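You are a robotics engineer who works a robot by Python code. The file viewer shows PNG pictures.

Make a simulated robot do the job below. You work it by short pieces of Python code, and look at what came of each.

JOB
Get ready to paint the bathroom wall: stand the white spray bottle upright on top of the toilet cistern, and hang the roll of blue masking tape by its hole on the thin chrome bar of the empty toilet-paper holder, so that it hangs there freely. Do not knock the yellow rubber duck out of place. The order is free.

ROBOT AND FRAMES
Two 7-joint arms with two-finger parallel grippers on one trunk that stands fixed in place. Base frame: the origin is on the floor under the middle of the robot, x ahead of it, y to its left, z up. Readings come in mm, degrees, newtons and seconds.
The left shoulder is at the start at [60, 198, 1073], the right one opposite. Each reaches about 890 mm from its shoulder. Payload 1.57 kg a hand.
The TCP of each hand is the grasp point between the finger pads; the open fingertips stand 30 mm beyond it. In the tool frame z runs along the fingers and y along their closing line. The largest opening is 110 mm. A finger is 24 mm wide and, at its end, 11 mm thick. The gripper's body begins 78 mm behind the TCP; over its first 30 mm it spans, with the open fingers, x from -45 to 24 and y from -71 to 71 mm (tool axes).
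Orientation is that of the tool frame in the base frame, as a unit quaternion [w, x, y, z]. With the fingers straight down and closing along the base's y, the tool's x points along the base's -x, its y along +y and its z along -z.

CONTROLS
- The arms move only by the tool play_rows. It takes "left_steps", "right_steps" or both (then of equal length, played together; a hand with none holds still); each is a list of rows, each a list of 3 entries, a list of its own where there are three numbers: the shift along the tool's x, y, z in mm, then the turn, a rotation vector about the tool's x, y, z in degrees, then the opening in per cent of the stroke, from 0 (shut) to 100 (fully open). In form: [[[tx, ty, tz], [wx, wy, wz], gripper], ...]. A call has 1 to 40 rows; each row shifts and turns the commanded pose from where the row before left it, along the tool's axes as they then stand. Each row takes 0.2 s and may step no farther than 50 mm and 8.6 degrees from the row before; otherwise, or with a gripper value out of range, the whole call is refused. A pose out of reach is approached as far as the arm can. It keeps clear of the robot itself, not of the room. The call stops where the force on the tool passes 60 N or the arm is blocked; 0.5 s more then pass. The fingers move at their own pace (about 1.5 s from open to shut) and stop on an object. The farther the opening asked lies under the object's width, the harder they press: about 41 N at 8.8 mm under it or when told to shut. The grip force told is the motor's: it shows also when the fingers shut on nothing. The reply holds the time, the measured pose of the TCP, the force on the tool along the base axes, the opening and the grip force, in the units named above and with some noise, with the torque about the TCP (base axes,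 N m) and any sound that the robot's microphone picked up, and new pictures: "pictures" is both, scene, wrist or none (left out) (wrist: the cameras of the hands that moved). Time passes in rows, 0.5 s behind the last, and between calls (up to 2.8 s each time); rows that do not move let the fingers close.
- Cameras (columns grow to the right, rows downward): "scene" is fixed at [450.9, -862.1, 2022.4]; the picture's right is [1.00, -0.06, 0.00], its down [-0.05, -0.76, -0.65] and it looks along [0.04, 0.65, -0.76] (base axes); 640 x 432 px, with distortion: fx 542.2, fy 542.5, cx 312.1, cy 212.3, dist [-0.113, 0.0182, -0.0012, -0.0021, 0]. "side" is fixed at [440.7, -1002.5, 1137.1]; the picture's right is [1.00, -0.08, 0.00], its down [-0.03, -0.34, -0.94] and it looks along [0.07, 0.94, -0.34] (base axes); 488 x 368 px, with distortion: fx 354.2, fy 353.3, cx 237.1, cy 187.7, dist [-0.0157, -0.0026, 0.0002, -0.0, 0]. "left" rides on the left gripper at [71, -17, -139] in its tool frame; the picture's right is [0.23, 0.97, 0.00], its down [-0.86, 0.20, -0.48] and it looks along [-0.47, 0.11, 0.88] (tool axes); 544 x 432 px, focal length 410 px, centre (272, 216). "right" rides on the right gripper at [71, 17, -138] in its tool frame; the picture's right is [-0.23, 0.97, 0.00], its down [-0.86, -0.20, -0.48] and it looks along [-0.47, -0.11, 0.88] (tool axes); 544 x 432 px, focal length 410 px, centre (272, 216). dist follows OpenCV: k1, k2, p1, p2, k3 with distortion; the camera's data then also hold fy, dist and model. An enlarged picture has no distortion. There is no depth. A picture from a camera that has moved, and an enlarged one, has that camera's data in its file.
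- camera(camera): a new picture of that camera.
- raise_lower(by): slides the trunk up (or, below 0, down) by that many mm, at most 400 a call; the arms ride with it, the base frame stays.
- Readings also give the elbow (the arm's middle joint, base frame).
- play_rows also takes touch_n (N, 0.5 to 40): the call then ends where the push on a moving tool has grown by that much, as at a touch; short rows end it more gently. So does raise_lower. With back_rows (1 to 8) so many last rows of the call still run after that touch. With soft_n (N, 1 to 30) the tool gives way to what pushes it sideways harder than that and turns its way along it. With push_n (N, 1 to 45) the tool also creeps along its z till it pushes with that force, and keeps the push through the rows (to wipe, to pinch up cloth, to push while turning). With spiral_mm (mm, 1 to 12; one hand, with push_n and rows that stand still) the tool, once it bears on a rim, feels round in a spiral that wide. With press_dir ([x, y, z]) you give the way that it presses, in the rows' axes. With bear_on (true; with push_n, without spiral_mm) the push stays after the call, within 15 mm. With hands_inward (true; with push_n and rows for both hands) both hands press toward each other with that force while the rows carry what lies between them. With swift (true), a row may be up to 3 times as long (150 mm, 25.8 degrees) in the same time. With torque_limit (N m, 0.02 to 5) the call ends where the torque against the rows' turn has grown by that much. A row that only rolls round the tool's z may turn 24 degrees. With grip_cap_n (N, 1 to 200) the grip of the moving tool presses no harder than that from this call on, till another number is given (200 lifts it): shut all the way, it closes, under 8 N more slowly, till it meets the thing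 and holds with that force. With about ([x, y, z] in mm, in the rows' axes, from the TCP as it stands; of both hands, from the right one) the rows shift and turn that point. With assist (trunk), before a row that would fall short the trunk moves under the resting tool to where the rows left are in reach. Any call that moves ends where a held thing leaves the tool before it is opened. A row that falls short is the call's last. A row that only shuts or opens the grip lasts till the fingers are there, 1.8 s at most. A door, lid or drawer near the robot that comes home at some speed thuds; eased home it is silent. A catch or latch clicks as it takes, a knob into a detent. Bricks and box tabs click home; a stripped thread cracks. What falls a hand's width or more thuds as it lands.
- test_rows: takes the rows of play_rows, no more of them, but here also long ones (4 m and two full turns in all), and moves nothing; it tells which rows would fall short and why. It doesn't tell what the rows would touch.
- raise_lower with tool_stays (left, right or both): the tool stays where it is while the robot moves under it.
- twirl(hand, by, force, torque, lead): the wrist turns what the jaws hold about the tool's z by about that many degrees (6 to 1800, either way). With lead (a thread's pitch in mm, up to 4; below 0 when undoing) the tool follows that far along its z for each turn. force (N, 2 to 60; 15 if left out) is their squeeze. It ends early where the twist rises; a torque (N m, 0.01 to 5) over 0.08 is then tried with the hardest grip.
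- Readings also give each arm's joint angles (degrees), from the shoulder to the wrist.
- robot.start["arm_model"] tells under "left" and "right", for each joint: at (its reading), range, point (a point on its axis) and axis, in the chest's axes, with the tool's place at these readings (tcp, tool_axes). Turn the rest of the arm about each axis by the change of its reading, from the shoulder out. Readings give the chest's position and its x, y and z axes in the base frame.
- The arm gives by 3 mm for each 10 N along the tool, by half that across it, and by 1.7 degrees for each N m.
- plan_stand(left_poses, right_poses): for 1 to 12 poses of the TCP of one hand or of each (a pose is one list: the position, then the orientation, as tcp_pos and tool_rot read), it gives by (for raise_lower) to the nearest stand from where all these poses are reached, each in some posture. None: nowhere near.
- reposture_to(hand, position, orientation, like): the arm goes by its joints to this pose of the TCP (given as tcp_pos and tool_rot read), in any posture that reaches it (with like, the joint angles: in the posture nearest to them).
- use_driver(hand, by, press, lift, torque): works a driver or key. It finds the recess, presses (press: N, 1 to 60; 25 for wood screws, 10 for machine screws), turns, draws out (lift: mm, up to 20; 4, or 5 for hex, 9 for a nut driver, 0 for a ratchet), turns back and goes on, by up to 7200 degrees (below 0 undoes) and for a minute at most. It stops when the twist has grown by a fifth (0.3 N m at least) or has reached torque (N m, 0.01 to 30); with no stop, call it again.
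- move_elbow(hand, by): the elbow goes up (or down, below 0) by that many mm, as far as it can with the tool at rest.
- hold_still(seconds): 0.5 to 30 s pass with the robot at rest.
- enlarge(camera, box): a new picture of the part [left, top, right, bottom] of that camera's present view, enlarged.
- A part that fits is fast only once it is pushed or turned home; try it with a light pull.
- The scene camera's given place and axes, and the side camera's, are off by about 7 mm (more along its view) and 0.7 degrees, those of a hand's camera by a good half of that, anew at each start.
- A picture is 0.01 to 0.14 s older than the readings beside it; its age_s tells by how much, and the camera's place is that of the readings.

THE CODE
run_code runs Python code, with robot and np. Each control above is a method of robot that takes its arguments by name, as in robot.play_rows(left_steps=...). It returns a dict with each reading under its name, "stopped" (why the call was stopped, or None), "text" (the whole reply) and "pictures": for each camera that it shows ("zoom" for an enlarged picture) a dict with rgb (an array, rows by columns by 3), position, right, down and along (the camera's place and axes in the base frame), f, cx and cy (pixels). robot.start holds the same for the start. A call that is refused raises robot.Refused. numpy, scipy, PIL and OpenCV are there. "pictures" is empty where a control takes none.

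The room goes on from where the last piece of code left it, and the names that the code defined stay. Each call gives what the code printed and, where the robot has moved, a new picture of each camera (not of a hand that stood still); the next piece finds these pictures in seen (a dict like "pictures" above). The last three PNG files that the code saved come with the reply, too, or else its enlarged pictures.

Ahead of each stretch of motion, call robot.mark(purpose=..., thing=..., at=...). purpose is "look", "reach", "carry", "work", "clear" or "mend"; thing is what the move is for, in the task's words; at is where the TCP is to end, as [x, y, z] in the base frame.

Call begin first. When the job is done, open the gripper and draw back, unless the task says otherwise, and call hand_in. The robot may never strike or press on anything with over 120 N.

Request:
begin()

```text
The code runs in /workdir/runs/start0.
clock: 0.0
left_tcp_pos: [229.7, 561.2, 1109.1]
left_tool_rot: [0.0, 0.0, 1.0, 0.0]
left_wrist_force: [-0.3, -1.2, 0.0]
left_moment: [-0.01, 0.01, 0.01]
left_gripper_width: 109.9
left_grip_force: 0.2
left_joint angles: [77.0, -13.2, 17.2, 95.2, -6.2, 80.0, -59.5]
left_elbow: [62.4, 268.8, 1378.5]
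right_tcp_pos: [460.5, -41.3, 1062.1]
right_tool_rot: [0.0, 0.0, 1.0, 0.001]
right_wrist_force: [-0.1, 0.8, -0.4]
right_moment: [0.0, 0.01, 0.01]
right_gripper_width: 109.9
right_grip_force: 0.2
right_joint angles: [-51.7, 22.4, -27.6, 95.2, -8.2, 73.6, 28.0]
right_elbow: [163.9, -194.3, 1363.8]
trunk travel left (down, up): [-521.0, 69.0]
chest position: [1.5, 0.8, 1072.6]
chest axes: [[1.0, 0.0, -0.0009], [0.0, 1.0, -0.001], [0.0009, 0.001, 1.0]]
at 0 s; pictures: scene, right, left, side
```

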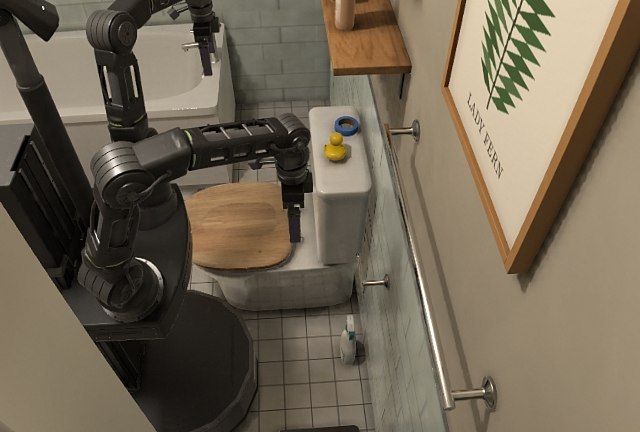

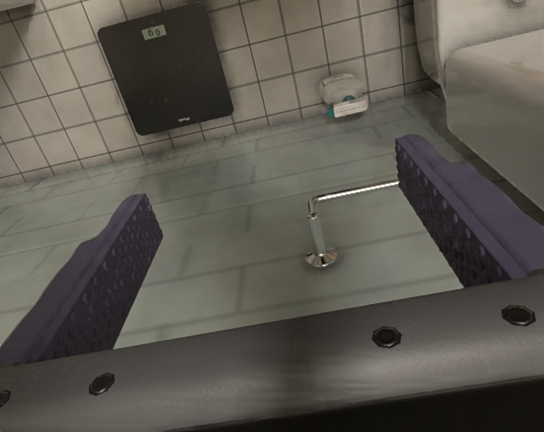

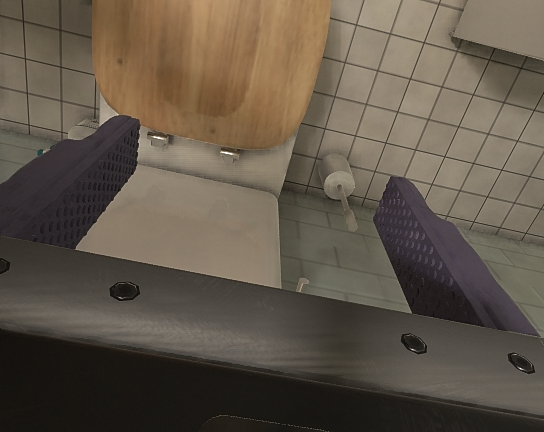

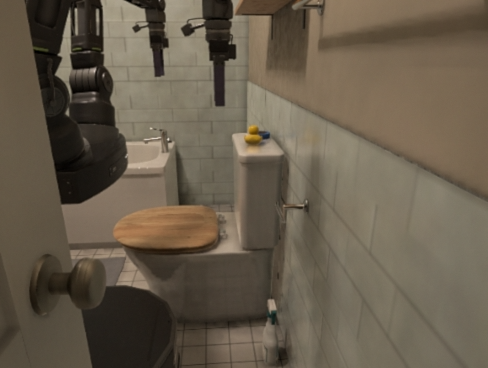

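```python
import json
from PIL import Image
s=robot.start
print(s.keys())
for k,v in s['pictures'].items():
    print(k,{a:(b if a!='rgb' else b.shape) for a,b in v.items()})
print(s['arm_model'])
z1=robot.enlarge(camera='scene',box=[300,95,380,175])
z2=robot.enlarge(camera='scene',box=[320,245,420,375])
z3=robot.enlarge(camera='side',box=[220,110,300,170])
```

```text
dict_keys(['stopped', 'text', 'clock', 'left_tcp_pos', 'left_tool_rot', 'left_wrist_force', 'left_moment', 'left_gripper_width', 'left_grip_force', 'left_joint angles', 'left_elbow', 'right_tcp_pos', 'right_tool_rot', 'right_wrist_force', 'right_moment', 'right_gripper_width', 'right_grip_force', 'right_joint angles', 'right_elbow', 'trunk travel left (down, up)', 'chest position', 'chest axes', 'pictures', 'arm_model'])
scene {'position': array([ 450.9, -862.1, 2022.4]), 'right': array([ 0.998, -0.064,  0.   ]), 'down': array([-0.0487, -0.7602, -0.6479]), 'along': array([ 0.0414,  0.6466, -0.7617]), 'f': 542.2, 'cx': 312.1, 'cy': 212.3, 'fy': 542.5, 'dist': array([-0.113 ,  0.0182, -0.0012, -0.0021,  0.    ]), 'model': 'radial', 'age_s': 0.093, 'rgb': (432, 640, 3)}
right {'position': array([ 388.3,  -23.8, 1199.2]), 'right': array([ 2.260e-01,  9.741e-01, -2.000e-04]), 'down': array([ 0.8565, -0.1987,  0.4764]), 'along': array([ 0.464 , -0.1079, -0.8792]), 'f': 409.5, 'cx': 272.0, 'cy': 216.0, 'age_s': 0.048, 'rgb': (432, 544, 3)}
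left {'position': array([ 159.8,  543.3, 1246.6]), 'right': array([-2.278e-01,  9.737e-01,  2.000e-04]), 'down': array([0.8554, 0.2001, 0.4777]), 'along': array([ 0.4651,  0.109 , -0.8785]), 'f': 409.5, 'cx': 272.0, 'cy': 216.0, 'age_s': 0.021, 'rgb': (432, 544, 3)}
side {'position': array([  440.7, -1002.5,  1137.1]), 'right': array([ 0.9971, -0.0756,  0.    ]), 'down': array([-0.0259, -0.3421, -0.9393]), 'along': array([ 0.071 ,  0.9366, -0.3431]), 'f': 354.2, 'cx': 237.1, 'cy': 187.7, 'fy': 353.3, 'dist': array([-0.0157, -0.0026,  0.0002, -0.    ,  0.    ]), 'model': 'radial', 'age_s': 0.082, 'rgb': (368, 488, 3)}
{'left': {'at': [77.01, -13.19, 17.19, 95.23, -6.21, 79.99, -59.5], 'range': [[-129.0, 129.0], [-84.0, 118.0], [-147.0, 147.0], [2.0, 147.0], [-164.0, 164.0], [-81.0, 81.0], [-172.0, 172.0]], 'point': [[59.2, 142.5, -150.1], [59.0, 197.4, 0.5], [54.2, 208.8, 92.1], [60.9, 266.7, 302.7], [114.2, 365.0, 319.6], [228.1, 558.4, 280.5], [228.2, 558.5, 210.5]], 'axis': [[-0.0009, 0.342, 0.9397], [-0.9743, 0.2112, -0.0778], [0.0522, -0.124, -0.9909], [-0.8661, 0.4883, -0.1067], [-0.4998, -0.8489, 0.1719], [-0.8618, 0.5073, -0.0002], [-0.0012, -0.0015, 1.0]], 'slides': [False, False, False, False, False, False, False], 'tcp': [228.4, 558.8, 37.5], 'tool_axes': [[-1.0, -0.0001, -0.0012], [-0.0001, 1.0, 0.0015], [0.0012, 0.0015, -1.0]]}, 'right': {'at': [-51.7, 22.38, -27.64, 95.23, -8.24, 73.56, 28.01], 'range': [[-129.0, 129.0], [-84.0, 118.0], [-147.0, 147.0], [2.0, 147.0], [-164.0, 164.0], [-81.0, 81.0], [-172.0, 172.0]], 'point': [[59.2, -144.4, -150.4], [59.0, -199.5, 0.1], [80.7, -202.9, 89.8], [162.9, -194.8, 292.3], [265.0, -146.3, 296.3], [457.9, -43.5, 232.2], [458.0, -43.4, 162.2]], 'axis': [[0.0009, 0.3438, -0.939], [-0.7849, 0.582, 0.2124], [0.2351, -0.0374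, 0.9713], [-0.4294, 0.8925, 0.1383], [0.8469, 0.4511, -0.2815], [-0.4699, 0.8827, 0.0008], [0.001, 0.0015, -1.0]], 'slides': [False, False, False, False, False, False, False], 'tcp': [458.2, -43.2, -10.8], 'tool_axes': [[-1.0, -0.0003, -0.001], [-0.0003, 1.0, 0.0014], [0.001, 0.0015, -1.0]]}}
at 0 s; pictures: 002_zoom.png, 003_zoom.png, 004_zoom.png
```

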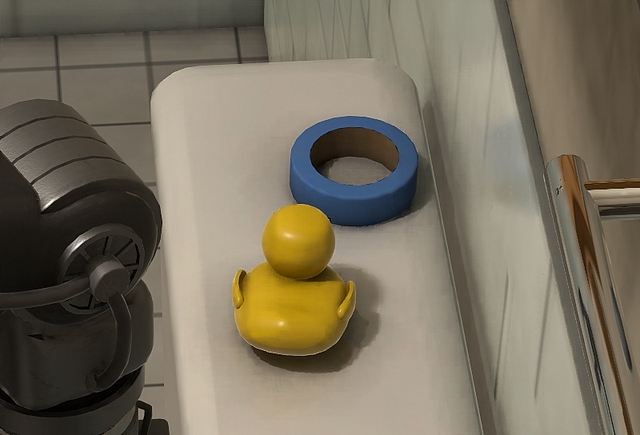

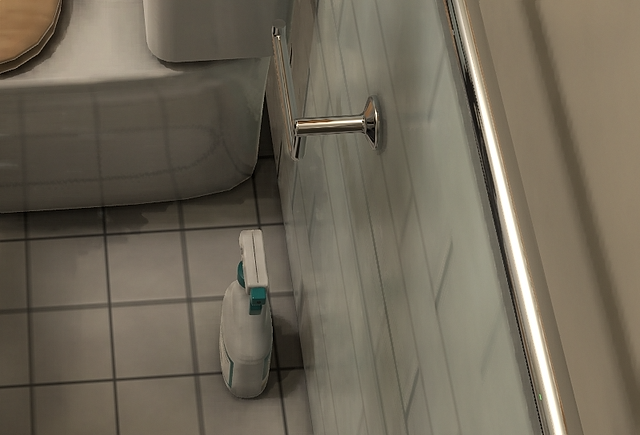

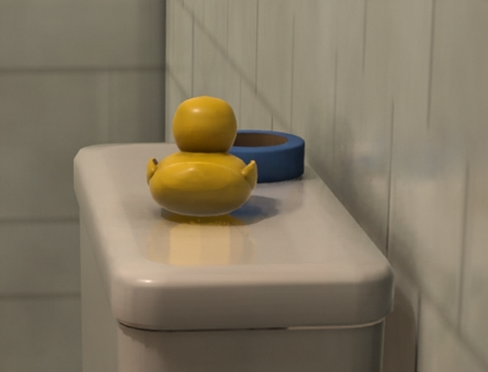

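```python
for z in (z1,z2,z3):
    v=z['pictures']['zoom']; print({a:(b if a!='rgb' else b.shape) for a,b in v.items()})
z4=robot.enlarge(camera='side',box=[262,180,322,230])
z5=robot.enlarge(camera='side',box=[225,288,325,368])
z6=robot.enlarge(camera='right',box=[290,160,430,280])
```

```text
{'position': array([ 450.9, -862.1, 2022.4]), 'right': array([ 0.998, -0.064,  0.   ]), 'down': array([-0.0487, -0.7602, -0.6479]), 'along': array([ 0.0414,  0.6466, -0.7617]), 'f': 2919.8, 'cx': 168.3, 'cy': 635.7, 'age_s': 0.093, 'rgb': (435, 640, 3)}
{'position': array([ 450.9, -862.1, 2022.4]), 'right': array([ 0.998, -0.064,  0.   ]), 'down': array([-0.0487, -0.7602, -0.6479]), 'along': array([ 0.0414,  0.6466, -0.7617]), 'f': 1778.4, 'cx': 126.9, 'cy': -107.5, 'age_s': 0.093, 'rgb': (435, 640, 3)}
{'position': array([  440.7, -1002.5,  1137.1]), 'right': array([ 0.9971, -0.0756,  0.    ]), 'down': array([-0.0259, -0.3421, -0.9393]), 'along': array([ 0.071 ,  0.9366, -0.3431]), 'f': 2158.0, 'cx': 104.4, 'cy': 477.7, 'age_s': 0.082, 'rgb': (372, 488, 3)}
at 0 s; pictures: 005_zoom.png, 006_zoom.png, 007_zoom.png
```

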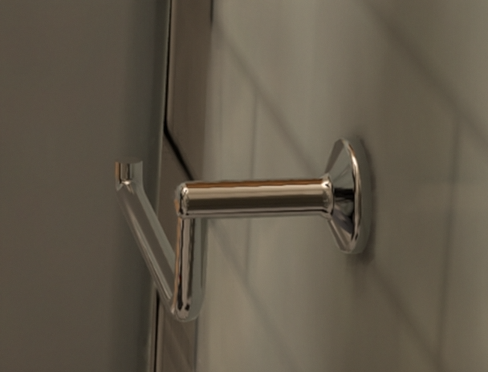

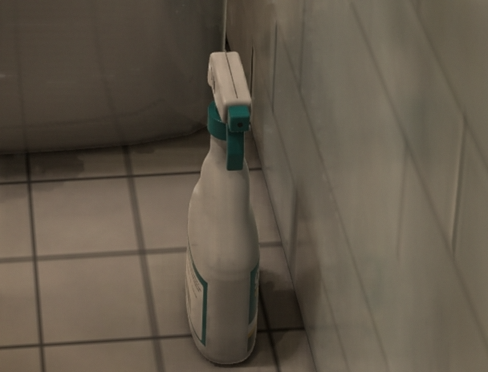

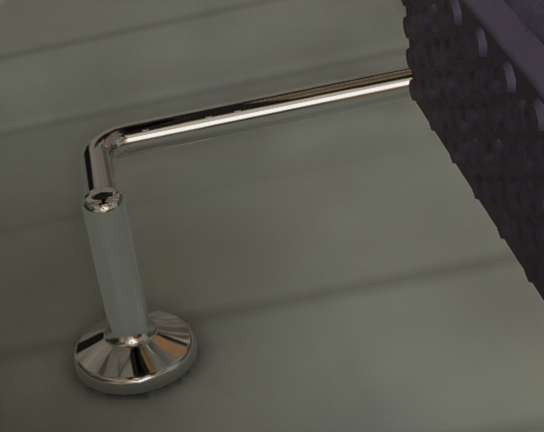

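```python
z7=robot.enlarge(camera='right',box=[300,55,390,130])
z8=robot.enlarge(camera='scene',box=[345,245,405,300])
z9=robot.enlarge(camera='scene',box=[310,305,390,372])
```

```text
at 0 s; pictures: 008_zoom.png, 009_zoom.png, 010_zoom.png
```

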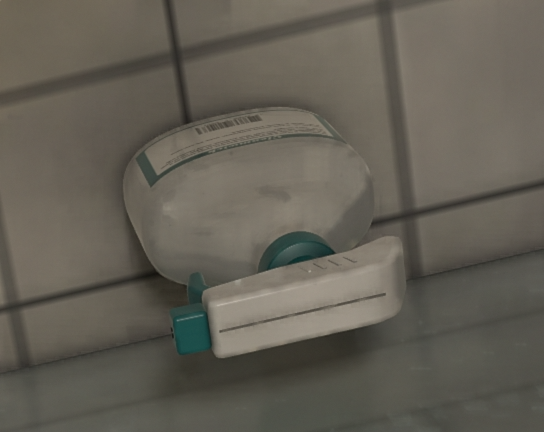

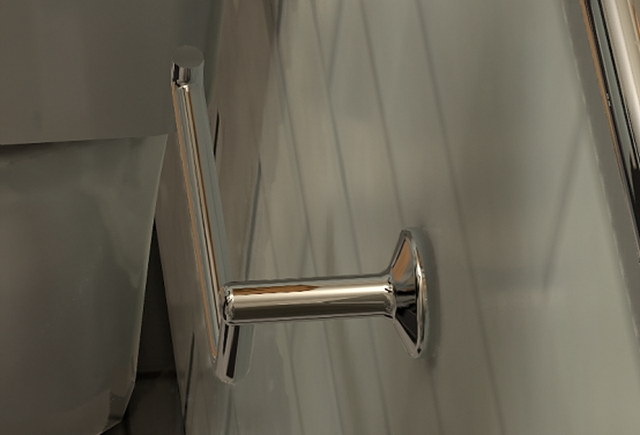

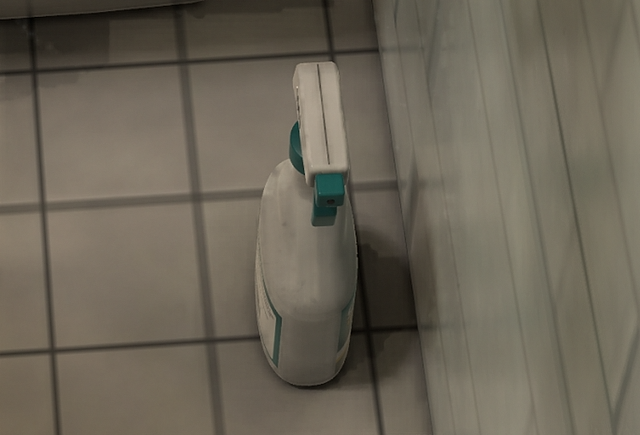

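```python
import cv2
from scipy.spatial.transform import Rotation as Rot
np.set_printoptions(precision=1,suppress=True,linewidth=150)
def P(z):
    return z['pictures']['zoom'] if 'pictures' in z else z
def ray(c,u,v):
    c=P(c)
    if 'dist' in c:
        K=np.array([[c['f'],0,c['cx']],[0,c['fy'],c['cy']],[0,0,1]])
        x,y=cv2.undistortPoints(np.array([[[u,v]]],float),K,np.array(c['dist']))[0,0]
    else:
        x,y=(u-c['cx'])/c['f'],(v-c['cy'])/c['f']
    d=x*np.array(c['right'])+y*np.array(c['down'])+np.array(c['along'])
    return np.array(c['position'],float),d/np.linalg.norm(d)
def tri(*obs):
    A=np.zeros((3,3));b=np.zeros(3);rs=[ray(*o) for o in obs]
    for p,d in rs:
        M=np.eye(3)-np.outer(d,d);A+=M;b+=M@p
    X=np.linalg.solve(A,b)
    return X,np.array([np.linalg.norm(np.cross(X-p,d)) for p,d in rs])
def onz(c,u,v,z,ax=2):
    p,d=ray(c,u,v);return p+d*(z-p[ax])/d[ax]
def proj(c,X):
    c=P(c);q=np.array(X,float)-c['position']
    x,y,z=q@np.array(c['right']),q@np.array(c['down']),q@np.array(c['along'])
    x/=z;y/=z
    if 'dist' in c:
        k1,k2,p1,p2,k3=c['dist'];r2=x*x+y*y;f=1+k1*r2+k2*r2*r2
        x,y=x*f+2*p1*x*y+p2*(r2+2*x*x),y*f+p1*(r2+2*y*y)+2*p2*x*y
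    return np.array([c['cx']+c['f']*x,c['cy']+c.get('fy',c['f'])*y])
print('post end',tri((z4,183,199),(z8,229,303),(z6,103,201)))
print('post end sc/side',tri((z4,183,199),(z8,229,303)))
print('flange',tri((z4,356,196),(z8,421,294),(z6,136,355)))
print('bend',tri((z4,185,308),(z8,229,370),(z6,102,145)))
print('tip top',tri((z4,129,162),(z8,188,55)))
print('tip bend',tri((z4,129,185),(z8,188,80)))
print('nozzle',tri((z5,240,125),(z9,331,201),(z7,172,333)))
print('head front top',tri((z5,237,99),(z9,328,165),(z7,217,331)))
print('head back top',tri((z5,225,53),(z9,318,64),(z7,390,294)))
print('base',onz(z5,225,364,0),onz(z9,305,386,0))
print('duck head',tri((z1,298,240),(z3,205,125)))
print('duck body',tri((z1,293,310),(z3,202,185)))
print('tape top',tri((z1,354,156),(z3,256,139)))
print('tape right top',tri((z1,417,158),(z3,305,140)))
print('cist corner far left',tri((z1,170,72),(z3,90,146)))
print('wall floor', onz(z9,398,182,0),onz(z9,418,327,0),onz(z5,303,330,0),onz(z5,262,170,0),onz(z7,500,258,0),onz(z7,30,368,0))
```

```text
post end (array([654.3, -29.4, 715.9]), array([2. , 2.8, 1.1]))
post end sc/side (array([654. , -28.7, 715.1]), array([2.4, 2.4]))
flange (array([725.5, -29.4, 715.1]), array([2.5, 3.5, 1.5]))
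bend (array([658.1, -25.8, 664.7]), array([2.1, 2.4, 0.3]))
tip top (array([659.1, 113.6, 672.8]), array([2.6, 2.6]))
tip bend (array([658.8, 108.3, 663.5]), array([2.3, 2.3]))
nozzle (array([655.3,  47.3, 247.5]), array([2.4, 1.1, 1.4]))
head front top (array([655.2,  63.9, 259.3]), array([2.7, 1.4, 1.3]))
head back top (array([657.9, 134.2, 250. ]), array([2.1, 1.7, 0.5]))
base [653.6  45.3   0. ] [652.2  49.3   0. ]
duck head (array([612.7, 420.8, 864.3]), array([3.2, 3.2]))
duck body (array([608.8, 399.4, 828.5]), array([3., 3.]))
tape top (array([661.1, 530.4, 832.7]), array([5.4, 5.4]))
tape right top (array([698.2, 527.1, 832.1]), array([3.4, 3.4]))
cist corner far left (array([552.2, 655.7, 804.2]), array([3., 3.]))
wall floor [727.6 185.    0. ] [727.7  83.9   0. ] [727.4  76.    0. ] [728.5 273.6   0. ] [722.9 231.9   0. ] [724.3  -8.2   0. ]
at 0 s; pictures: none, as the robot has not moved
```

```python
za=robot.enlarge(camera='scene',box=[290,90,440,280])
zb=robot.enlarge(camera='side',box=[200,0,360,120])
zc=robot.enlarge(camera='side',box=[190,115,370,260])
```

```text
at 0 s; pictures: 011_zoom.png, 012_zoom.png, 013_zoom.png
```

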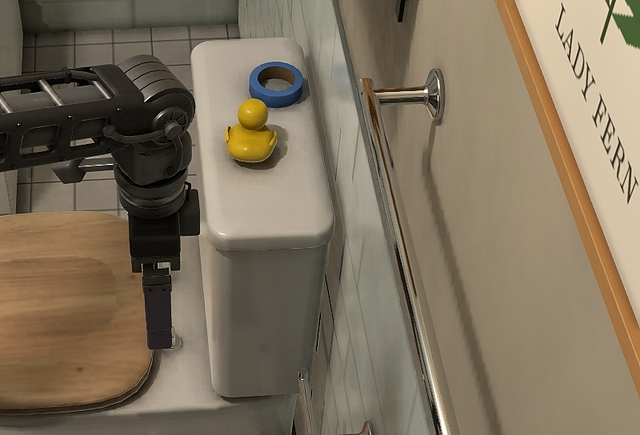

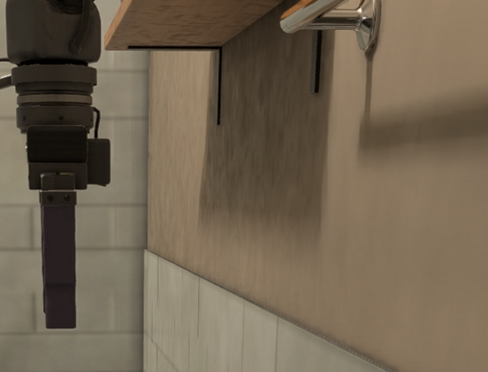

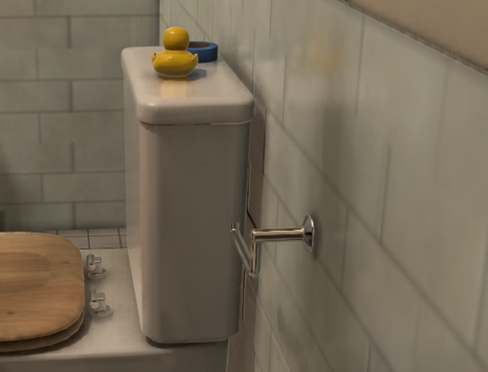

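```python
sc=robot.camera(camera='scene')['pictures']['scene']; sd=robot.camera(camera='side')['pictures']['side']
Image.fromarray(sc['rgb']).resize((1280,864),Image.LANCZOS).save('sc.png')
Image.fromarray(sd['rgb']).resize((976,736),Image.LANCZOS).save('sd.png')
```

```text
at 0 s; pictures: sc.png, sd.png
```

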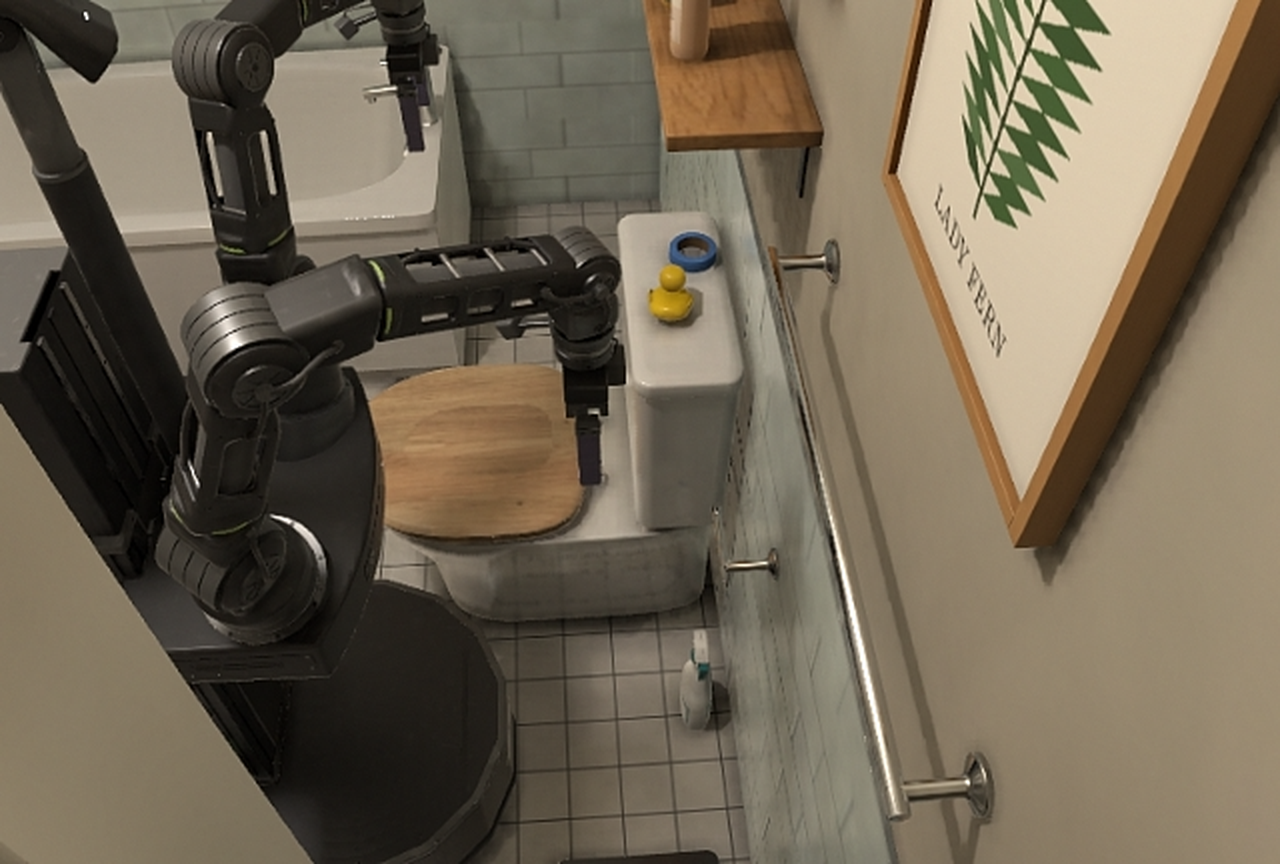

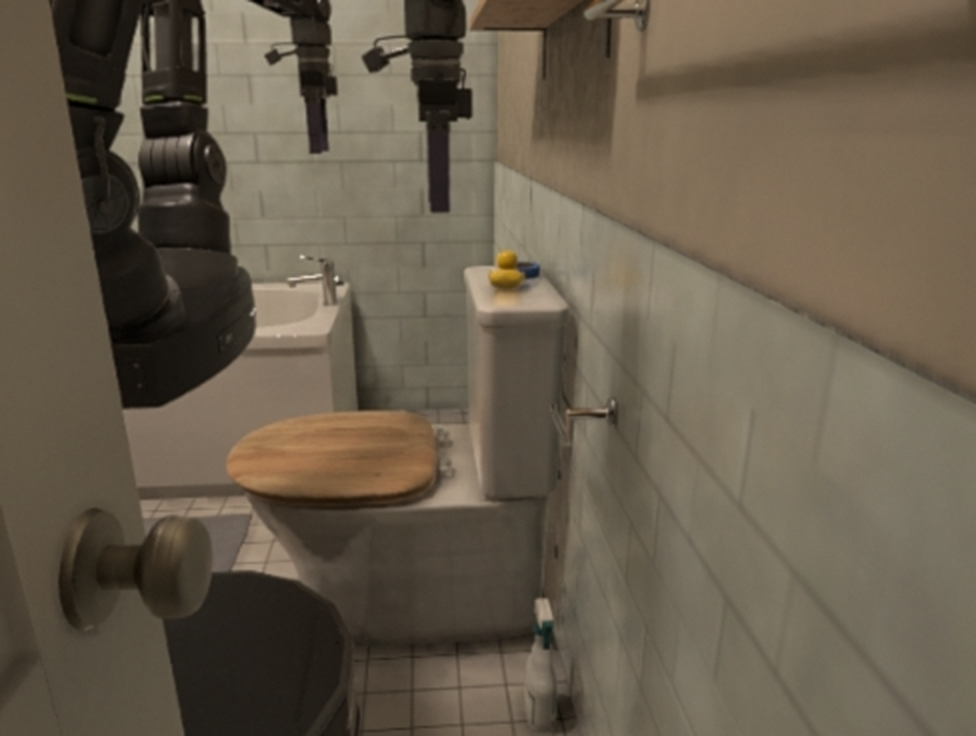

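```python
print('rail flange',tri((za,438,95),(zb,371,18)), onz(za,438,95,729,0))
print('rail end',tri((za,366,82),(zb,287,25)))
print('rail near flange',onz(sc,983/2,785/2,729,0))
print('shelf near wall', onz(sc,822/2,143/2,733,0), 'bracket end',tri((sc,801/2,196/2),(zb,317,93)))
zsh=onz(sc,822/2,143/2,733,0)[2]
print('shelf front',onz(sc,668/2,150/2,zsh), 'far',onz(zb,107,49,zsh),onz(zb,220,47,733,0))
print('cist seam near left',tri((za,222,250),(zc,150,124)))
print('cist seam near right',tri((za,320,246),(zc,245,122)))
for zz in (805,810):
  print(zz)
  for uv in [(214,234),(327,229),(195,45),(293,41),(270,234),(245,40)]: print(onz(za,*uv,zz))
  for uv in [(118,268),(385,265),(85,148)]: print(onz(z3,*uv,zz))
print('cist bottom near left',tri((za,222,396),(zc,152,343)))
print('lid near hinge',tri((za,172,338),(zc,100,305)))
L=s['pictures']['left']
print('cist front-left top from left cam', onz(L,281,288,550,0))
for uv in [(228,465),(330,500),(440,470),(400,411)]: print('lid',onz(sd,uv[0]/2,uv[1]/2,435))
for uv in [(385,525),(480,537),(583,490),(500,365)]: print('lid',onz(sc,uv[0]/2,uv[1]/2,435))
print('base', tri((sc,514/2,750/2),(sd,353/2,645/2)))
print('right fingertip', proj(sc,[460.5,-41.3-60,1032]), proj(za,[460.5,-41.3-66,1032]),proj(zb,[460.5,-41.3-66,1032]))
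```

```text
rail flange (array([ 730.5,  -12.3, 1268.2]), array([3., 3.])) [ 729.    -7.4 1264.5]
rail end (array([ 666.3,   13.5, 1265.6]), array([1.6, 1.6]))
rail near flange [ 729.  -584.  1272.9]
shelf near wall [ 733.   124.4 1322.8] bracket end (array([ 730.9,  158.6, 1223. ]), array([3.5, 3.5]))
shelf front [ 561.8  120.2 1322.8] far [ 563.7  733.1 1322.8] [ 733.   747.5 1328.4]
cist seam near left (array([556.8, 249.3, 774.2]), array([2.2, 2.2]))
cist seam near right (array([692.8, 246.6, 775.1]), array([4.2, 4.2]))
805
[543.6 251.5 805. ]
[696.4 250.9 805. ]
[542.9 650.8 805. ]
[696.1 650.8 805. ]
[618.7 246.7 805. ]
[621.6 658.  805. ]
[545.9 275.9 805. ]
[710.1 270.8 805. ]
[550.5 644.  805. ]
810
[543.2 246.9 810. ]
[695.4 246.3 810. ]
[542.6 644.6 810. ]
[695.1 644.6 810. ]
[618.  242.1 810. ]
[620.9 651.8 810. ]
[544.4 256.6 810. ]
[706.  251.6 810. ]
[548.9 619.2 810. ]
cist bottom near left (array([563.6, 264.8, 406.2]), array([2.3, 2.3]))
lid near hinge (array([487.4, 377.6, 418.5]), array([0.2, 0.2]))
cist front-left top from left cam [550.  649.1 738.8]
lid [ 16.2 393.5 435. ]
lid [252.  227.6 435. ]
lid [469.7 336.8 435. ]
lid [378.2 665.  435. ]
lid [ 94.8 277.2 435. ]
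lid [265.7 241.  435. ]
lid [452.  333.6 435. ]
lid [297.1 658.9 435. ]
base (array([ 324.5, -149. ,  404.8]), array([1.5, 1.5]))
right fingertip [295.1 239.6] [159.8 346.9] [ 54.1 321.3]
at 0 s; pictures: none, as the robot has not moved
```

```python
zd=robot.enlarge(camera='side',box=[40,100,260,290])
ze=robot.enlarge(camera='scene',box=[60,160,340,360])
zf=robot.enlarge(camera='scene',box=[322,108,372,166])
print('chest corner bottom',tri((sc,330/2,677/2),(sd,160/2,405/2)))
print('chest corner top',tri((sc,325/2,648/2),(sd,158/2,338/2)))
```

```text
chest corner bottom (array([ 134.4, -227.5,  826.8]), array([3.1, 3.1]))
chest corner top (array([ 146.5, -233.3,  908.9]), array([2.9, 2.9]))
at 0 s; pictures: 016_zoom.png, 017_zoom.png, 018_zoom.png
```

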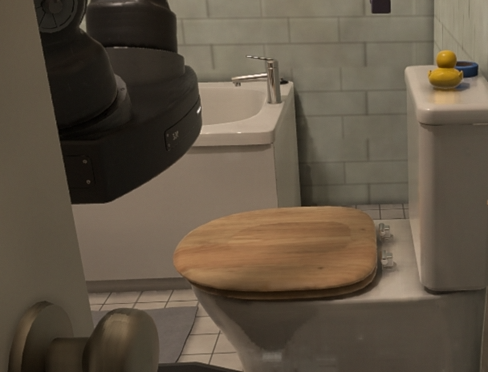

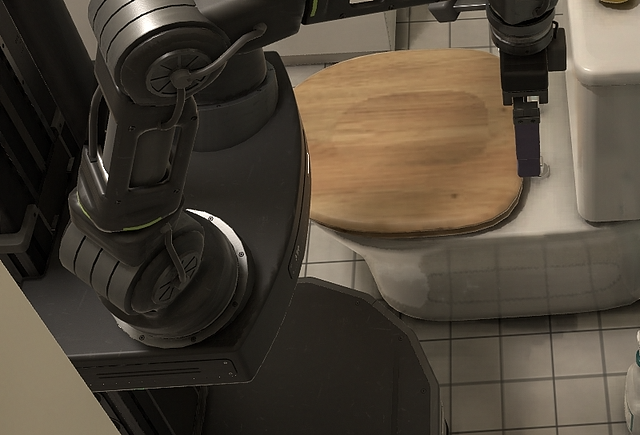

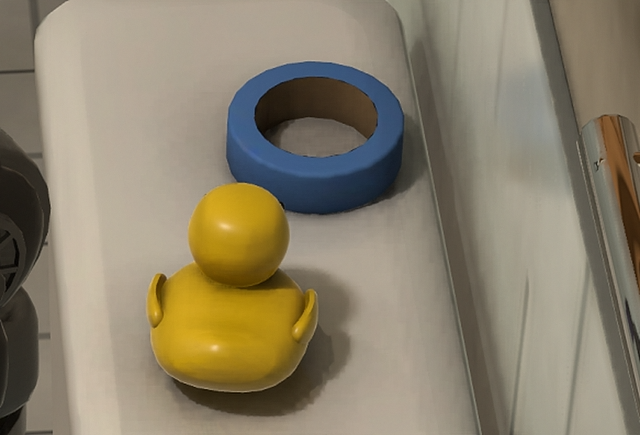

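```python
for zt in (828,832):
    print(zt,'outer',[onz(zf,*uv,zt) for uv in [(228,115),(404,118),(316,61),(316,176)]])
    print('inner',[onz(zf,*uv,zt) for uv in [(255,116),(377,116),(316,77),(316,157)]])
y0=onz(zf,316,176,832)[1]
print('bottom',onz(zf,316,213,y0,1))
print('side', onz(z3,305,141,530,1),onz(z3,304,172,530,1))
print('duck', [onz(zf,*uv,830) for uv in [(148,320),(319,325),(228,392)]],[onz(zf,*uv,864) for uv in [(189,235),(289,235)]])
print('lid from left cam',[onz(L,*uv,435) for uv in [(92,0),(93,50),(331,5),(320,65)]])
AM=s['arm_model']
def fk(hand,q,chest):
    m=AM[hand];T=np.eye(4);pts=[]
    for i in range(7):
        p=np.array(m['point'][i]);a=np.array(m['axis'][i]);a=a/np.linalg.norm(a)
        pts.append(T[:3,:3]@p+T[:3,3]+chest)
        R=Rot.from_rotvec(a*np.radians(q[i]-m['at'][i])).as_matrix()
        M=np.eye(4);M[:3,:3]=R;M[:3,3]=p-R@p;T=T@M
    return T[:3,:3]@np.array(m['tcp'])+T[:3,3]+chest, T[:3,:3]@np.array(m['tool_axes']).T, np.array(pts)
print(fk('left',s['left_joint angles'],np.array(s['chest position'])))
r=robot.test_rows(left_steps=[[[-100,0,50],[0,-30,0],90]])
print(r)
```

```text
828 outer [array([617.3, 540.5, 828. ]), array([696.5, 533.4, 828. ]), array([661. , 575.6, 828. ]), array([652.7, 496.7, 828. ])]
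inner [array([629.5, 539.1, 828. ]), array([684.5, 535.5, 828. ]), array([659.8, 564.3, 828. ]), array([654. , 509.4, 828. ])]
832 outer [array([616.8, 535.8, 832. ]), array([695.7, 528.7, 832. ]), array([660.3, 570.8, 832. ]), array([652. , 492.1, 832. ])]
inner [array([628.9, 534.4, 832. ]), array([683.7, 530.9, 832. ]), array([659.1, 559.6, 832. ]), array([653.4, 504.8, 832. ])]
bottom [653.1 492.1 810.2]
side [702.2 530.  830.7] [702.2 530.  808. ]
duck [array([570.5, 406.4, 830. ]), array([643.5, 398.6, 830. ]), array([600.8, 360.1, 830. ])] [array([588.6, 421.6, 864. ]), array([631.2, 418.8, 864. ])]
lid from left cam [array([241.7, 238.5, 435. ]), array([324.7, 242.2, 435. ]), array([153.7, 648.8, 435. ]), array([254.4, 658.2, 435. ])]
(array([ 230.1,  559.6, 1110.4]), array([[-1.,  0.,  0.],
       [ 0.,  1.,  0.],
       [-0.,  0., -1.]]), array([[  60.7,  143.3,  922.5],
       [  60.5,  198.2, 1073.1],
       [  55.7,  209.6, 1164.7],
       [  62.4,  267.4, 1375.3],
       [ 115.7,  365.7, 1392.3],
       [ 229.7,  559.1, 1353.4],
       [ 229.8,  559.2, 1283.4]]))
{'stopped': None, 'text': 'every row is in reach', 'every row is in reach': '', 'pictures': {}}
at 0 s; pictures: scene, side
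```

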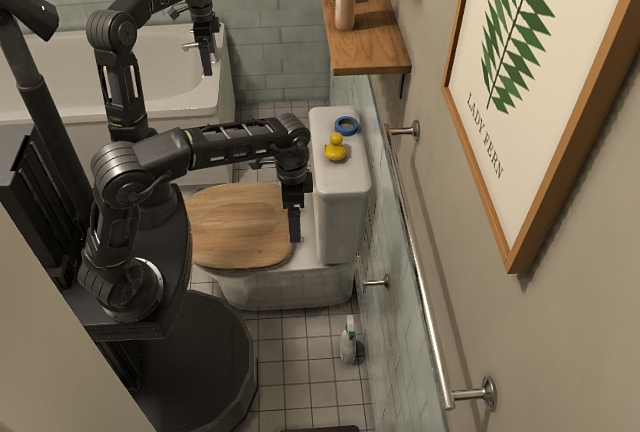

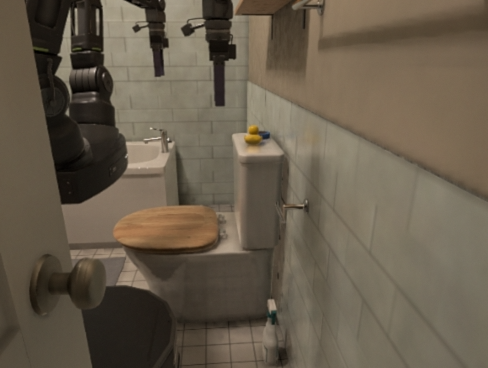

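```python
from scipy.spatial.transform import Slerp
from scipy.interpolate import PchipInterpolator, CubicSpline
def ori(yaw,pitch):
    y,p=np.radians([yaw,pitch])
    z=np.array([np.cos(p)*np.cos(y),np.cos(p)*np.sin(y),-np.sin(p)]);yy=np.array([-np.sin(y),np.cos(y),0])
    return np.column_stack([np.cross(yy,z),yy,z])
def q2R(q): return Rot.from_quat([q[1],q[2],q[3],q[0]]).as_matrix()
def R2q(R):
    q=Rot.from_matrix(R).as_quat();return [q[3],q[0],q[1],q[2]]
def Rax(a,d): return Rot.from_euler(a,d,degrees=True).as_matrix()
def path(wps,step=35,rstep=7,ease=True):
    # wps: (pos,R,grip); smooth path, gives the poses after the first
    ps=np.array([w[0] for w in wps],float);Rs=Rot.from_matrix([w[1] for w in wps]);gs=[w[2] for w in wps]
    d=[max(np.linalg.norm(ps[i+1]-ps[i])/step,np.degrees((Rs[i].inv()*Rs[i+1]).magnitude())/rstep,1e-3) for i in range(len(ps)-1)]
    t=np.r_[0,np.cumsum(d)];f=PchipInterpolator(t,ps);sl=Slerp(t,Rs)
    n=int(np.ceil(t[-1]+(1.6 if ease else 0)));w=np.ones(n)
    if ease and n>=3:
        w[0]=.5;w[-1]=.35
        if n>=5:w[-2]=.7;w[1]=.85
    tt=np.minimum(np.cumsum(w)/w.sum()*t[-1],t[-1])
    return [(f(x),sl(x).as_matrix(),float(np.interp(x,t,gs))) for x in tt]
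def rows(p0,R0,poses):
    out=[];p,R=np.array(p0,float),R0
    for p1,R1,g in poses:
        out.append([[float(x) for x in R.T@(p1-p)],[float(x) for x in Rot.from_matrix(R.T@R1).as_rotvec(degrees=True)],float(g)]);p,R=p1,R1
    return out
def ik(hand,q,p,R,chest):
    q=np.array(q,float);lo,hi=np.array(AM[hand]['range']).T
    for it in range(60):
        p0,R0,_=fk(hand,q,chest);e=np.r_[p-p0,200*Rot.from_matrix(R@R0.T).as_rotvec()]
        if np.linalg.norm(e)<.3:break
        J=np.zeros((6,7))
        for i in range(7):
            q1=q.copy();q1[i]+=.1;p1,R1,_=fk(hand,q1,chest);J[:,i]=np.r_[p1-p0,200*Rot.from_matrix(R1@R0.T).as_rotvec()]/.1
        q=np.clip(q+np.clip(J.T@np.linalg.solve(J@J.T+.05*np.eye(6),e),-8,8),lo,hi)
    return q,np.linalg.norm(e)
def sim(hand,q,poses,chest,every=3):
    for i,(p,R,g) in enumerate(poses):
        q,e=ik(hand,q,p,R,chest);pts=fk(hand,q,chest)[2]
        if i%every==0 or i==len(poses)-1: print(i,p,'q',q,'e%.1f'%e,'elb',pts[3],'wr',pts[5])
    return q
last=s
def pose(h): return np.array(last[h+'_tcp_pos'],float),q2R(last[h+'_tool_rot'])
ch=np.array(s['chest position'])
Rg=ori(-5,35)
p0,R0=pose('left')
pa=path([(p0,R0,100),(np.array([560,540,915]),Rg,100),(np.array([645,532,838]),Rg,100)])
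q=sim('left',s['left_joint angles'],pa,ch)
Rh=Rax('y',25)@Rax('x',90)@ori(0,35)
pb=path([pa[-1],(np.array([610,535,900]),Rg,0),(np.array([470,430,920]),Rax('x',25)@ori(0,45),0),(np.array([480,200,820]),Rax('y',25)@Rax('x',75)@ori(0,35),0),(np.array([645,130,665]),Rh,0),(np.array([645,50,665]),Rh,0)])
q=sim('left',q,pb,ch)
print(len(pa),len(pb))
print(robot.test_rows(left_steps=rows(p0,R0,(pa+pb)[1::2]+[pb[-1]]))['text'])
for yw,pt in [(70,45),(70,35),(65,40)]:
    print(robot.plan_stand(right_poses=[[652,98,250]+R2q(ori(yw,pt))])['text'])
```

```text
0 [ 246.1  560.4 1102.4] q [ 76.4 -12.2  17.5  95.5  -4.5  77.8 -59.1] e0.0 elb [  63.5  272.6 1374.1] wr [ 235.6  560.9 1345.2]
3 [ 336.7  555.6 1059.6] q [ 73.1  -7.2  19.   99.6   5.5  62.4 -59.6] e0.0 elb [  70.1  296.5 1367. ] wr [ 267.3  559.4 1292.5]
6 [ 426.8  549.9 1007.5] q [ 70.3   1.4  20.2 103.5  19.2  43.6 -68.8] e0.0 elb [  86.   335.9 1349.7] wr [ 300.1  558.4 1214.7]
9 [512.4 543.7 949.9] q [ 72.7  16.   27.  103.4  42.6  27.5 -94.2] e0.2 elb [ 110.3  395.5 1307. ] wr [ 337.1  557.7 1117.6]
12 [593.6 537.1 887.3] q [  73.4   36.5   36.2   94.2   53.7   16.8 -113.8] e0.1 elb [ 139.9  457.2 1223.9] wr [ 395.2  554.3 1026.6]
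15 [645. 532. 838.] q [  64.5   47.9   31.9   82.7   51.    14.2 -112.5] e0.0 elb [ 185.   464.4 1171.9] wr [446.7 549.3 977.4]
0 [637.8 533.7 857. ] q [  64.9   44.4   31.4   84.9   51.2   15.2 -111. ] e0.0 elb [ 178.3  460.6 1189. ] wr [439.5 551.  996.3]
3 [574.8 524.9 908.5] q [  78.7   30.2   43.4  103.4   58.     7.9 -120. ] e0.1 elb [ 119.4  443.8 1253. ] wr [ 381.7  520.9 1056. ]
6 [478.9 453.4 919.4] q [ 115.1   34.7   87.2  135.3   43.5  -28.6 -119.1] e0.0 elb [  18.   449.3 1249.9] wr [ 301.4  396.7 1075.4]
9 [470.7 369.1 909.1] q [  91.9   30.8   77.7  146.4   40.   -56.2 -115.3] e0.0 elb [  90.1  442.7 1261.4] wr [ 303.7  277.4 1060. ]
12 [474.3 267.3 867.1] q [  34.    37.6   37.4  144.9   45.3  -81.  -110.1] e0.3 elb [ 247.3  369.1 1252.2] wr [ 310.5  150.6 1003.5]
15 [481.2 196.4 815.5] q [ -12.8   53.1    4.1  133.3   59.7  -81.  -105.7] e0.3 elb [ 321.2  193.5 1241. ] wr [315.5  61.4 931.1]
18 [556.9 168.5 734.9] q [ -14.5   73.    -1.   108.5   57.5  -78.4 -112.9] e0.0 elb [ 356.   146.2 1151.7] wr [384.6  30.5 836.5]
21 [640.5 140.7 668.4] q [ -13.9   91.6   -3.5   77.2   58.   -72.7 -127.3] e0.0 elb [ 359.   115.8 1055.7] wr [461.6   1.4 755.8]
24 [645.   64.2 665. ] q [ -19.1   99.9    1.    63.2   63.4  -75.4 -136.5] e0.0 elb [ 341.2   75.8 1024. ] wr [464.5 -75.1 749.1]
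25 [645.  50. 665.] q [ -20.2  101.4    1.9   60.3   64.3  -75.8 -138.2] e0.0 elb [ 336.9   68.6 1017.9] wr [464.6 -89.4 749.1]
16 26
left hand would fall short: row 14 (row 14: joint 4 at its end (1 is at the shoulder); short by 60.0 mm and 11.0 degrees; another posture of the arm reaches the last pose; with assist the robot looks for a place from which the rows are in reach)
by: -500.0
by: -500.0
by: -500.0
at 0 s; pictures: scene, side
```

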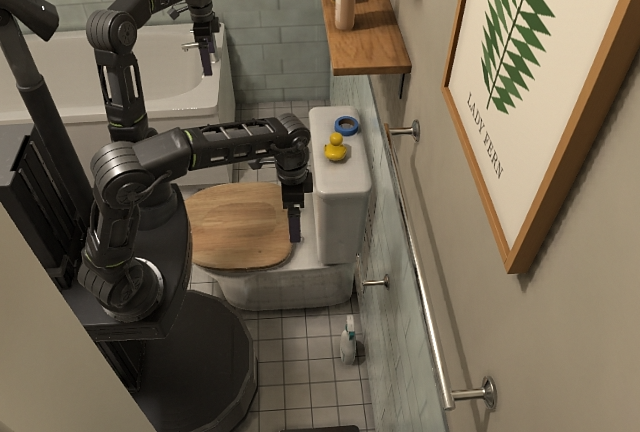

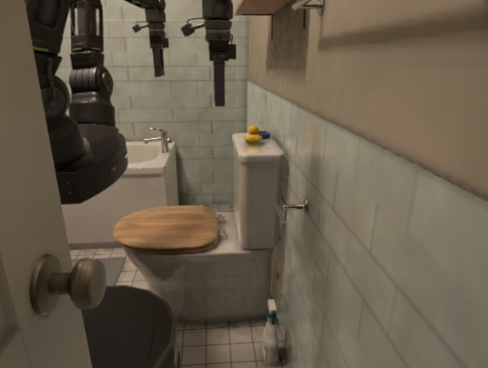

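```python
for zz in (250,300,350,400,450,500,600):
    print(zz,robot.plan_stand(right_poses=[[652,98,zz]+R2q(ori(70,45))])['text'],robot.plan_stand(right_poses=[[652,98,zz]+R2q(ori(60,40))])['text'])
pr,Rr=pose('right')
for dz in (-370,):
    c2=ch+[0,0,dz]
    pp=path([(pr+[0,0,dz],Rr,100),(np.array([590,0,380]),ori(60,50),60),(np.array([652,98,250]),ori(70,45),60)])
    sim('right',s['right_joint angles'],pp,c2)
    print(robot.test_rows(right_steps=rows(pr+[0,0,dz],Rr,pp))['text'])
```

```text
250 by: -500.0 by: -500.0
300 by: -500.0 by: -500.0
350 by: -500.0 by: -500.0
400 by: -500.0 by: -500.0
450 by: -400.0 by: -400.0
500 by: -400.0 by: -400.0
600 by: -300.0 by: -300.0
0 [466.9 -41.2 675.5] q [-50.7  22.6 -27.3  97.5  -8.3  68.9  25. ] e0.0 elb [ 166.8 -194.8  994.1] wr [459.5 -46.1 918.4]
3 [502.9 -36.3 584.2] q [-41.6  25.7 -23.6 108.6  -6.3  41.9   4.6] e0.1 elb [ 192.  -197.5  983.6] wr [459.  -72.6 820.5]
6 [540.5 -24.4 493.3] q [-19.8  34.7  -7.9 111.6  -0.4  18.  -24.6] e0.1 elb [ 254.8 -218.1  943.7] wr [ 470.9 -101.6  713. ]
9 [577.8  -6.8 407.2] q [  8.9  52.1  15.6 103.5  -6.8   6.4 -52. ] e0.1 elb [ 323.1 -283.9  844.1] wr [ 498.8 -128.   602.5]
12 [614.8  27.7 326.2] q [ 18.2  74.   25.6  83.7 -15.4  11.  -65.9] e0.0 elb [ 355.3 -292.4  725.5] wr [ 543.7 -118.5  506.8]
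15 [647.8  89.4 258.5] q [ 14.2  96.6  33.   53.8 -18.3  22.6 -75.9] e0.2 elb [ 358.7 -227.9  622.4] wr [587.2 -70.4 431.4]
16 [652.  98. 250.] q [ 12.8 100.3  34.6  47.9 -18.3  25.2 -77.9] e0.1 elb [ 355.5 -213.2  608.1] wr [593.1 -63.4 421.8]
every row is in reach
at 0 s; pictures: scene, side
```

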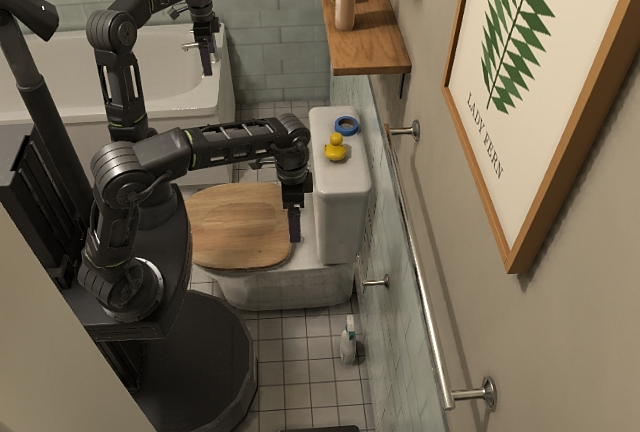

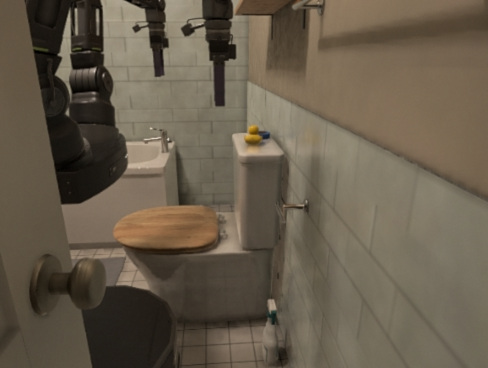

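```python
def boxpts(lo,hi,d=12):
    g=[np.linspace(a,b,max(2,int(np.ceil((b-a)/d))+1)) for a,b in zip(lo,hi)]
    return np.array(np.meshgrid(*g)).reshape(3,-1).T
def handpts(h,w):
    sy=-17 if h=='left' else 17
    a=np.linspace(0,2*np.pi,16,endpoint=False)
    cyl=np.array([[r*np.cos(t),r*np.sin(t),z] for z,r in [(-150,40),(-175,42),(-200,50),(-244,55),(-290,45)] for t in a])
    return np.vstack([boxpts([-12,w/2,-10],[12,w/2+13,30]),boxpts([-12,-w/2-13,-10],[12,-w/2,30]),boxpts([-12,w/2,-78],[12,w/2+20,-10]),boxpts([-12,-w/2-20,-78],[12,-w/2,-10]),boxpts([-26,-72,-135],[26,72,-78]),boxpts([-46,-40,-130],[-24,40,-85]),boxpts([53,sy-22,-160],[90,sy+22,-122]),cyl])
BOX={'wall':([727,-2000,0],[900,2000,2500]),'cist':([542,245,400],[705,657,808]),'duck':([570,357,808],[646,458,886]),'shelf':([560,120,1320],[735,750,1345]),'rail':([654,-620,1255],[730,15,1280]),'toilet':([20,240,0],[700,660,440]),'bar':([651,-33,658],[664,117,676]),'post':([648,-38,660],[730,-20,724])}
def clr(X,skip=()):
    return {k:float(np.linalg.norm(np.maximum(np.maximum(np.array(lo)-X,X-np.array(hi)),0),axis=1).min()) for k,(lo,hi) in BOX.items() if k not in skip}
def check(pts,poses,skip=()):
    best={}
    for i,(p,R,g) in enumerate(poses):
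        for k,v in clr(pts@R.T+p,skip).items():
            if k not in best or v<best[k][0]:best[k]=(round(v),i)
    return {k:v for k,v in best.items() if v[0]<150}
Rg=ori(-12,32);tc=np.array([658,531,820.])
pg=tc-18*Rg[:,2];pg[2]=837
a=np.linspace(0,2*np.pi,32,endpoint=False)
tape=(np.array([[r*np.cos(t),r*np.sin(t),z] for r in (27.5,39.5) for z in (-12,0,12) for t in a])+tc-pg)@Rg
pa=path([(p0,R0,100),(pg-100*Rg[:,2]+[0,0,25],Rg,90),(pg,Rg,90)])
Rh=Rax('y',28)@Rax('x',90)@ori(0,32)
pb=path([pa[-1],(np.array([615,540,905]),Rg,0),(np.array([495,430,930]),Rax('x',10)@ori(-15,48),0),(np.array([490,230,835]),Rax('y',35)@Rax('x',50)@ori(-10,25),0),(np.array([560,150,725]),Rax('y',33)@Rax('x',85)@ori(0,27),0),(np.array([640,140,665]),Rh,0),(np.array([640,50,665]),Rh,0)])
q=sim('left',s['left_joint angles'],pa,ch,5);q=sim('left',q,pb,ch)
print(check(handpts('left',98),pa),check(handpts('left',79),pb),check(tape,pb[2:]))
print(robot.test_rows(left_steps=rows(p0,R0,pa[1::2]+[pa[-1]]+pb))['text'])
```

```text
0 [ 246.4  561.2 1102.5] q [ 76.4 -11.9  17.4  95.3  -4.4  77.9 -59.5] e0.0 elb [  63.7  273.8 1373.8] wr [ 235.3  562.4 1345.2]
5 [ 398.9  559.  1025.9] q [ 71.5   0.3  18.7  99.5  16.5  52.6 -70. ] e0.0 elb [  82.6  331.8 1352. ] wr [ 285.9  576.2 1240.3]
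10 [540.7 553.  929.8] q [  75.5   26.9   29.7   95.1   49.3   33.  -109.6] e0.0 elb [ 119.6  435.3 1264. ] wr [ 347.5  592.4 1071.8]
15 [643.1 534.2 837. ] q [  64.4   50.4   29.4   77.2   48.9   25.  -114.8] e0.0 elb [ 187.5  467.9 1158.4] wr [441.5 577.  965.8]
0 [637.9 537.4 857.1] q [  64.7   47.1   28.9   78.8   48.7   26.  -113. ] e0.0 elb [ 182.1  464.8 1174.5] wr [436.3 580.1 985.9]
3 [585.6 528.8 915.5] q [  67.7   30.8   28.1   92.9   48.1   26.3 -109.5] e0.0 elb [ 146.3  437.7 1250.3] wr [ 393.7  564.8 1060.1]
6 [499.9 447.  929.6] q [  69.6    8.7   30.9  120.3   49.7   16.5 -110.1] e0.2 elb [ 104.6  362.7 1332.2] wr [ 336.2  462.  1108.6]
9 [492.  354.5 910.2] q [-15.3   6.3 -40.  132.8  28.4   0.7 -86.7] e0.2 elb [ 125.5  307.6 1355.9] wr [ 349.   343.4 1106.3]
12 [490.1 255.7 854.8] q [-43.4  27.6 -49.9 137.2  40.  -12.2 -85.7] e0.1 elb [ 198.   201.1 1351.1] wr [ 362.5  213.4 1057.3]
15 [502.2 193.3 798.5] q [-51.3  52.9 -41.6 132.6  50.  -25.1 -82.6] e0.2 elb [ 242.9   76.2 1292.4] wr [360.3 113.1 978.7]
18 [551.  153.2 735.1] q [-55.5  81.1 -38.5 114.9  66.8 -33.4 -91.9] e0.1 elb [ 253.8  -22.1 1174.7] wr [379.3  45.9 869.5]
21 [636.4 142.2 667.3] q [ -45.   101.   -39.5   82.7   88.   -38.9 -115.3] e0.0 elb [ 286.9  -13.4 1058.9] wr [455.1  16.  768.4]
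24 [640.  67. 665.] q [ -44.9  103.2  -32.7   70.2   98.6  -47.7 -130.6] e0.0 elb [ 281.7  -17.5 1045.5] wr [458.  -61.8 761.7]
25 [640.  50. 665.] q [ -44.9  103.9  -31.2   67.1  100.3  -49.6 -133.4] e0.0 elb [ 280.4  -18.3 1041.6] wr [458.  -78.8 761.7]
{'wall': (40, 15), 'cist': (3, 15), 'duck': (9, 15)} {'wall': (34, 22), 'cist': (8, 15), 'duck': (13, 4), 'bar': (19, 25), 'post': (31, 24)} {'wall': (34, 20), 'cist': (6, 12), 'duck': (7, 3), 'bar': (7, 23), 'post': (75, 23)}
every row is in reach
at 0 s; pictures: scene, side
```

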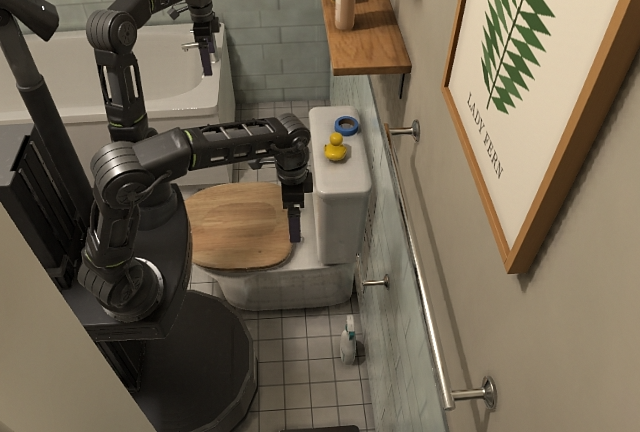

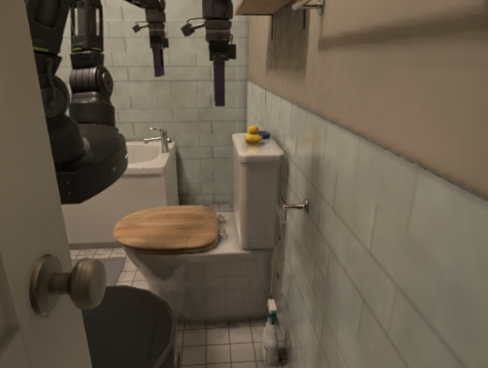

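```python
cmd={h:pose(h) for h in ('left','right')}
def show(r,h):
    print('stopped:',r['stopped'],{k:r[k] for k in r if k.startswith(h) or k.startswith('chest p') or k.startswith('sound')})
def go(h,poses,**kw):
    global last
    r=robot.play_rows(**{h+'_steps':rows(*cmd[h],poses)},**kw);last=r
    cmd[h]=(np.array(poses[-1][0],float),poses[-1][1]) if r['stopped'] is None else pose(h)
    print(r['text']);print('cmd',cmd[h][0],'rot err',Rot.from_matrix(pose(h)[1]@cmd[h][1].T).as_rotvec(degrees=True))
    return r
pre=pg-100*Rg[:,2]+[0,0,25]
robot.mark(purpose='reach',thing='roll of blue masking tape',at=[float(x) for x in pg])
r=go('left',path([(p0,R0,100),(pre,Rg,92)],step=40))
```

```text
clock: 3.6
left_tcp_pos: [561.3, 550.5, 916.7]
left_tool_rot: [0.482, 0.091, 0.87, -0.05]
left_wrist_force: [0.4, -0.1, 0.6]
left_moment: [0.05, 0.0, -0.01]
left_gripper_width: 102.7
left_grip_force: 0.0
left_joint angles: [75.7, 31.5, 31.4, 93.6, 54.9, 31.8, -117.6]
left_elbow: [127.0, 449.6, 1244.3]
right_tcp_pos: [460.5, -41.1, 1062.4]
right_tool_rot: [-0.001, 0.0, 1.0, 0.0]
right_wrist_force: [-0.2, 0.7, 0.1]
right_moment: [-0.02, -0.01, 0.0]
right_gripper_width: 109.9
right_grip_force: 0.1
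right_joint angles: [-51.7, 22.3, -27.6, 95.2, -8.3, 73.7, 28.0]
right_elbow: [163.2, -192.9, 1365.3]
left joints allow a turn about the tool's z of: [140.0, -300.0]
trunk travel left (down, up): [-521.0, 69.0]
chest position: [1.9, 1.2, 1072.6]
chest axes: [[1.0, 0.0, -0.0013], [0.0, 1.0, -0.0014], [0.0013, 0.0014, 1.0]]
cmd [560.1 551.8 915. ] rot err [0.  0.  0.1]
at 4 s; pictures: scene, left, side
```

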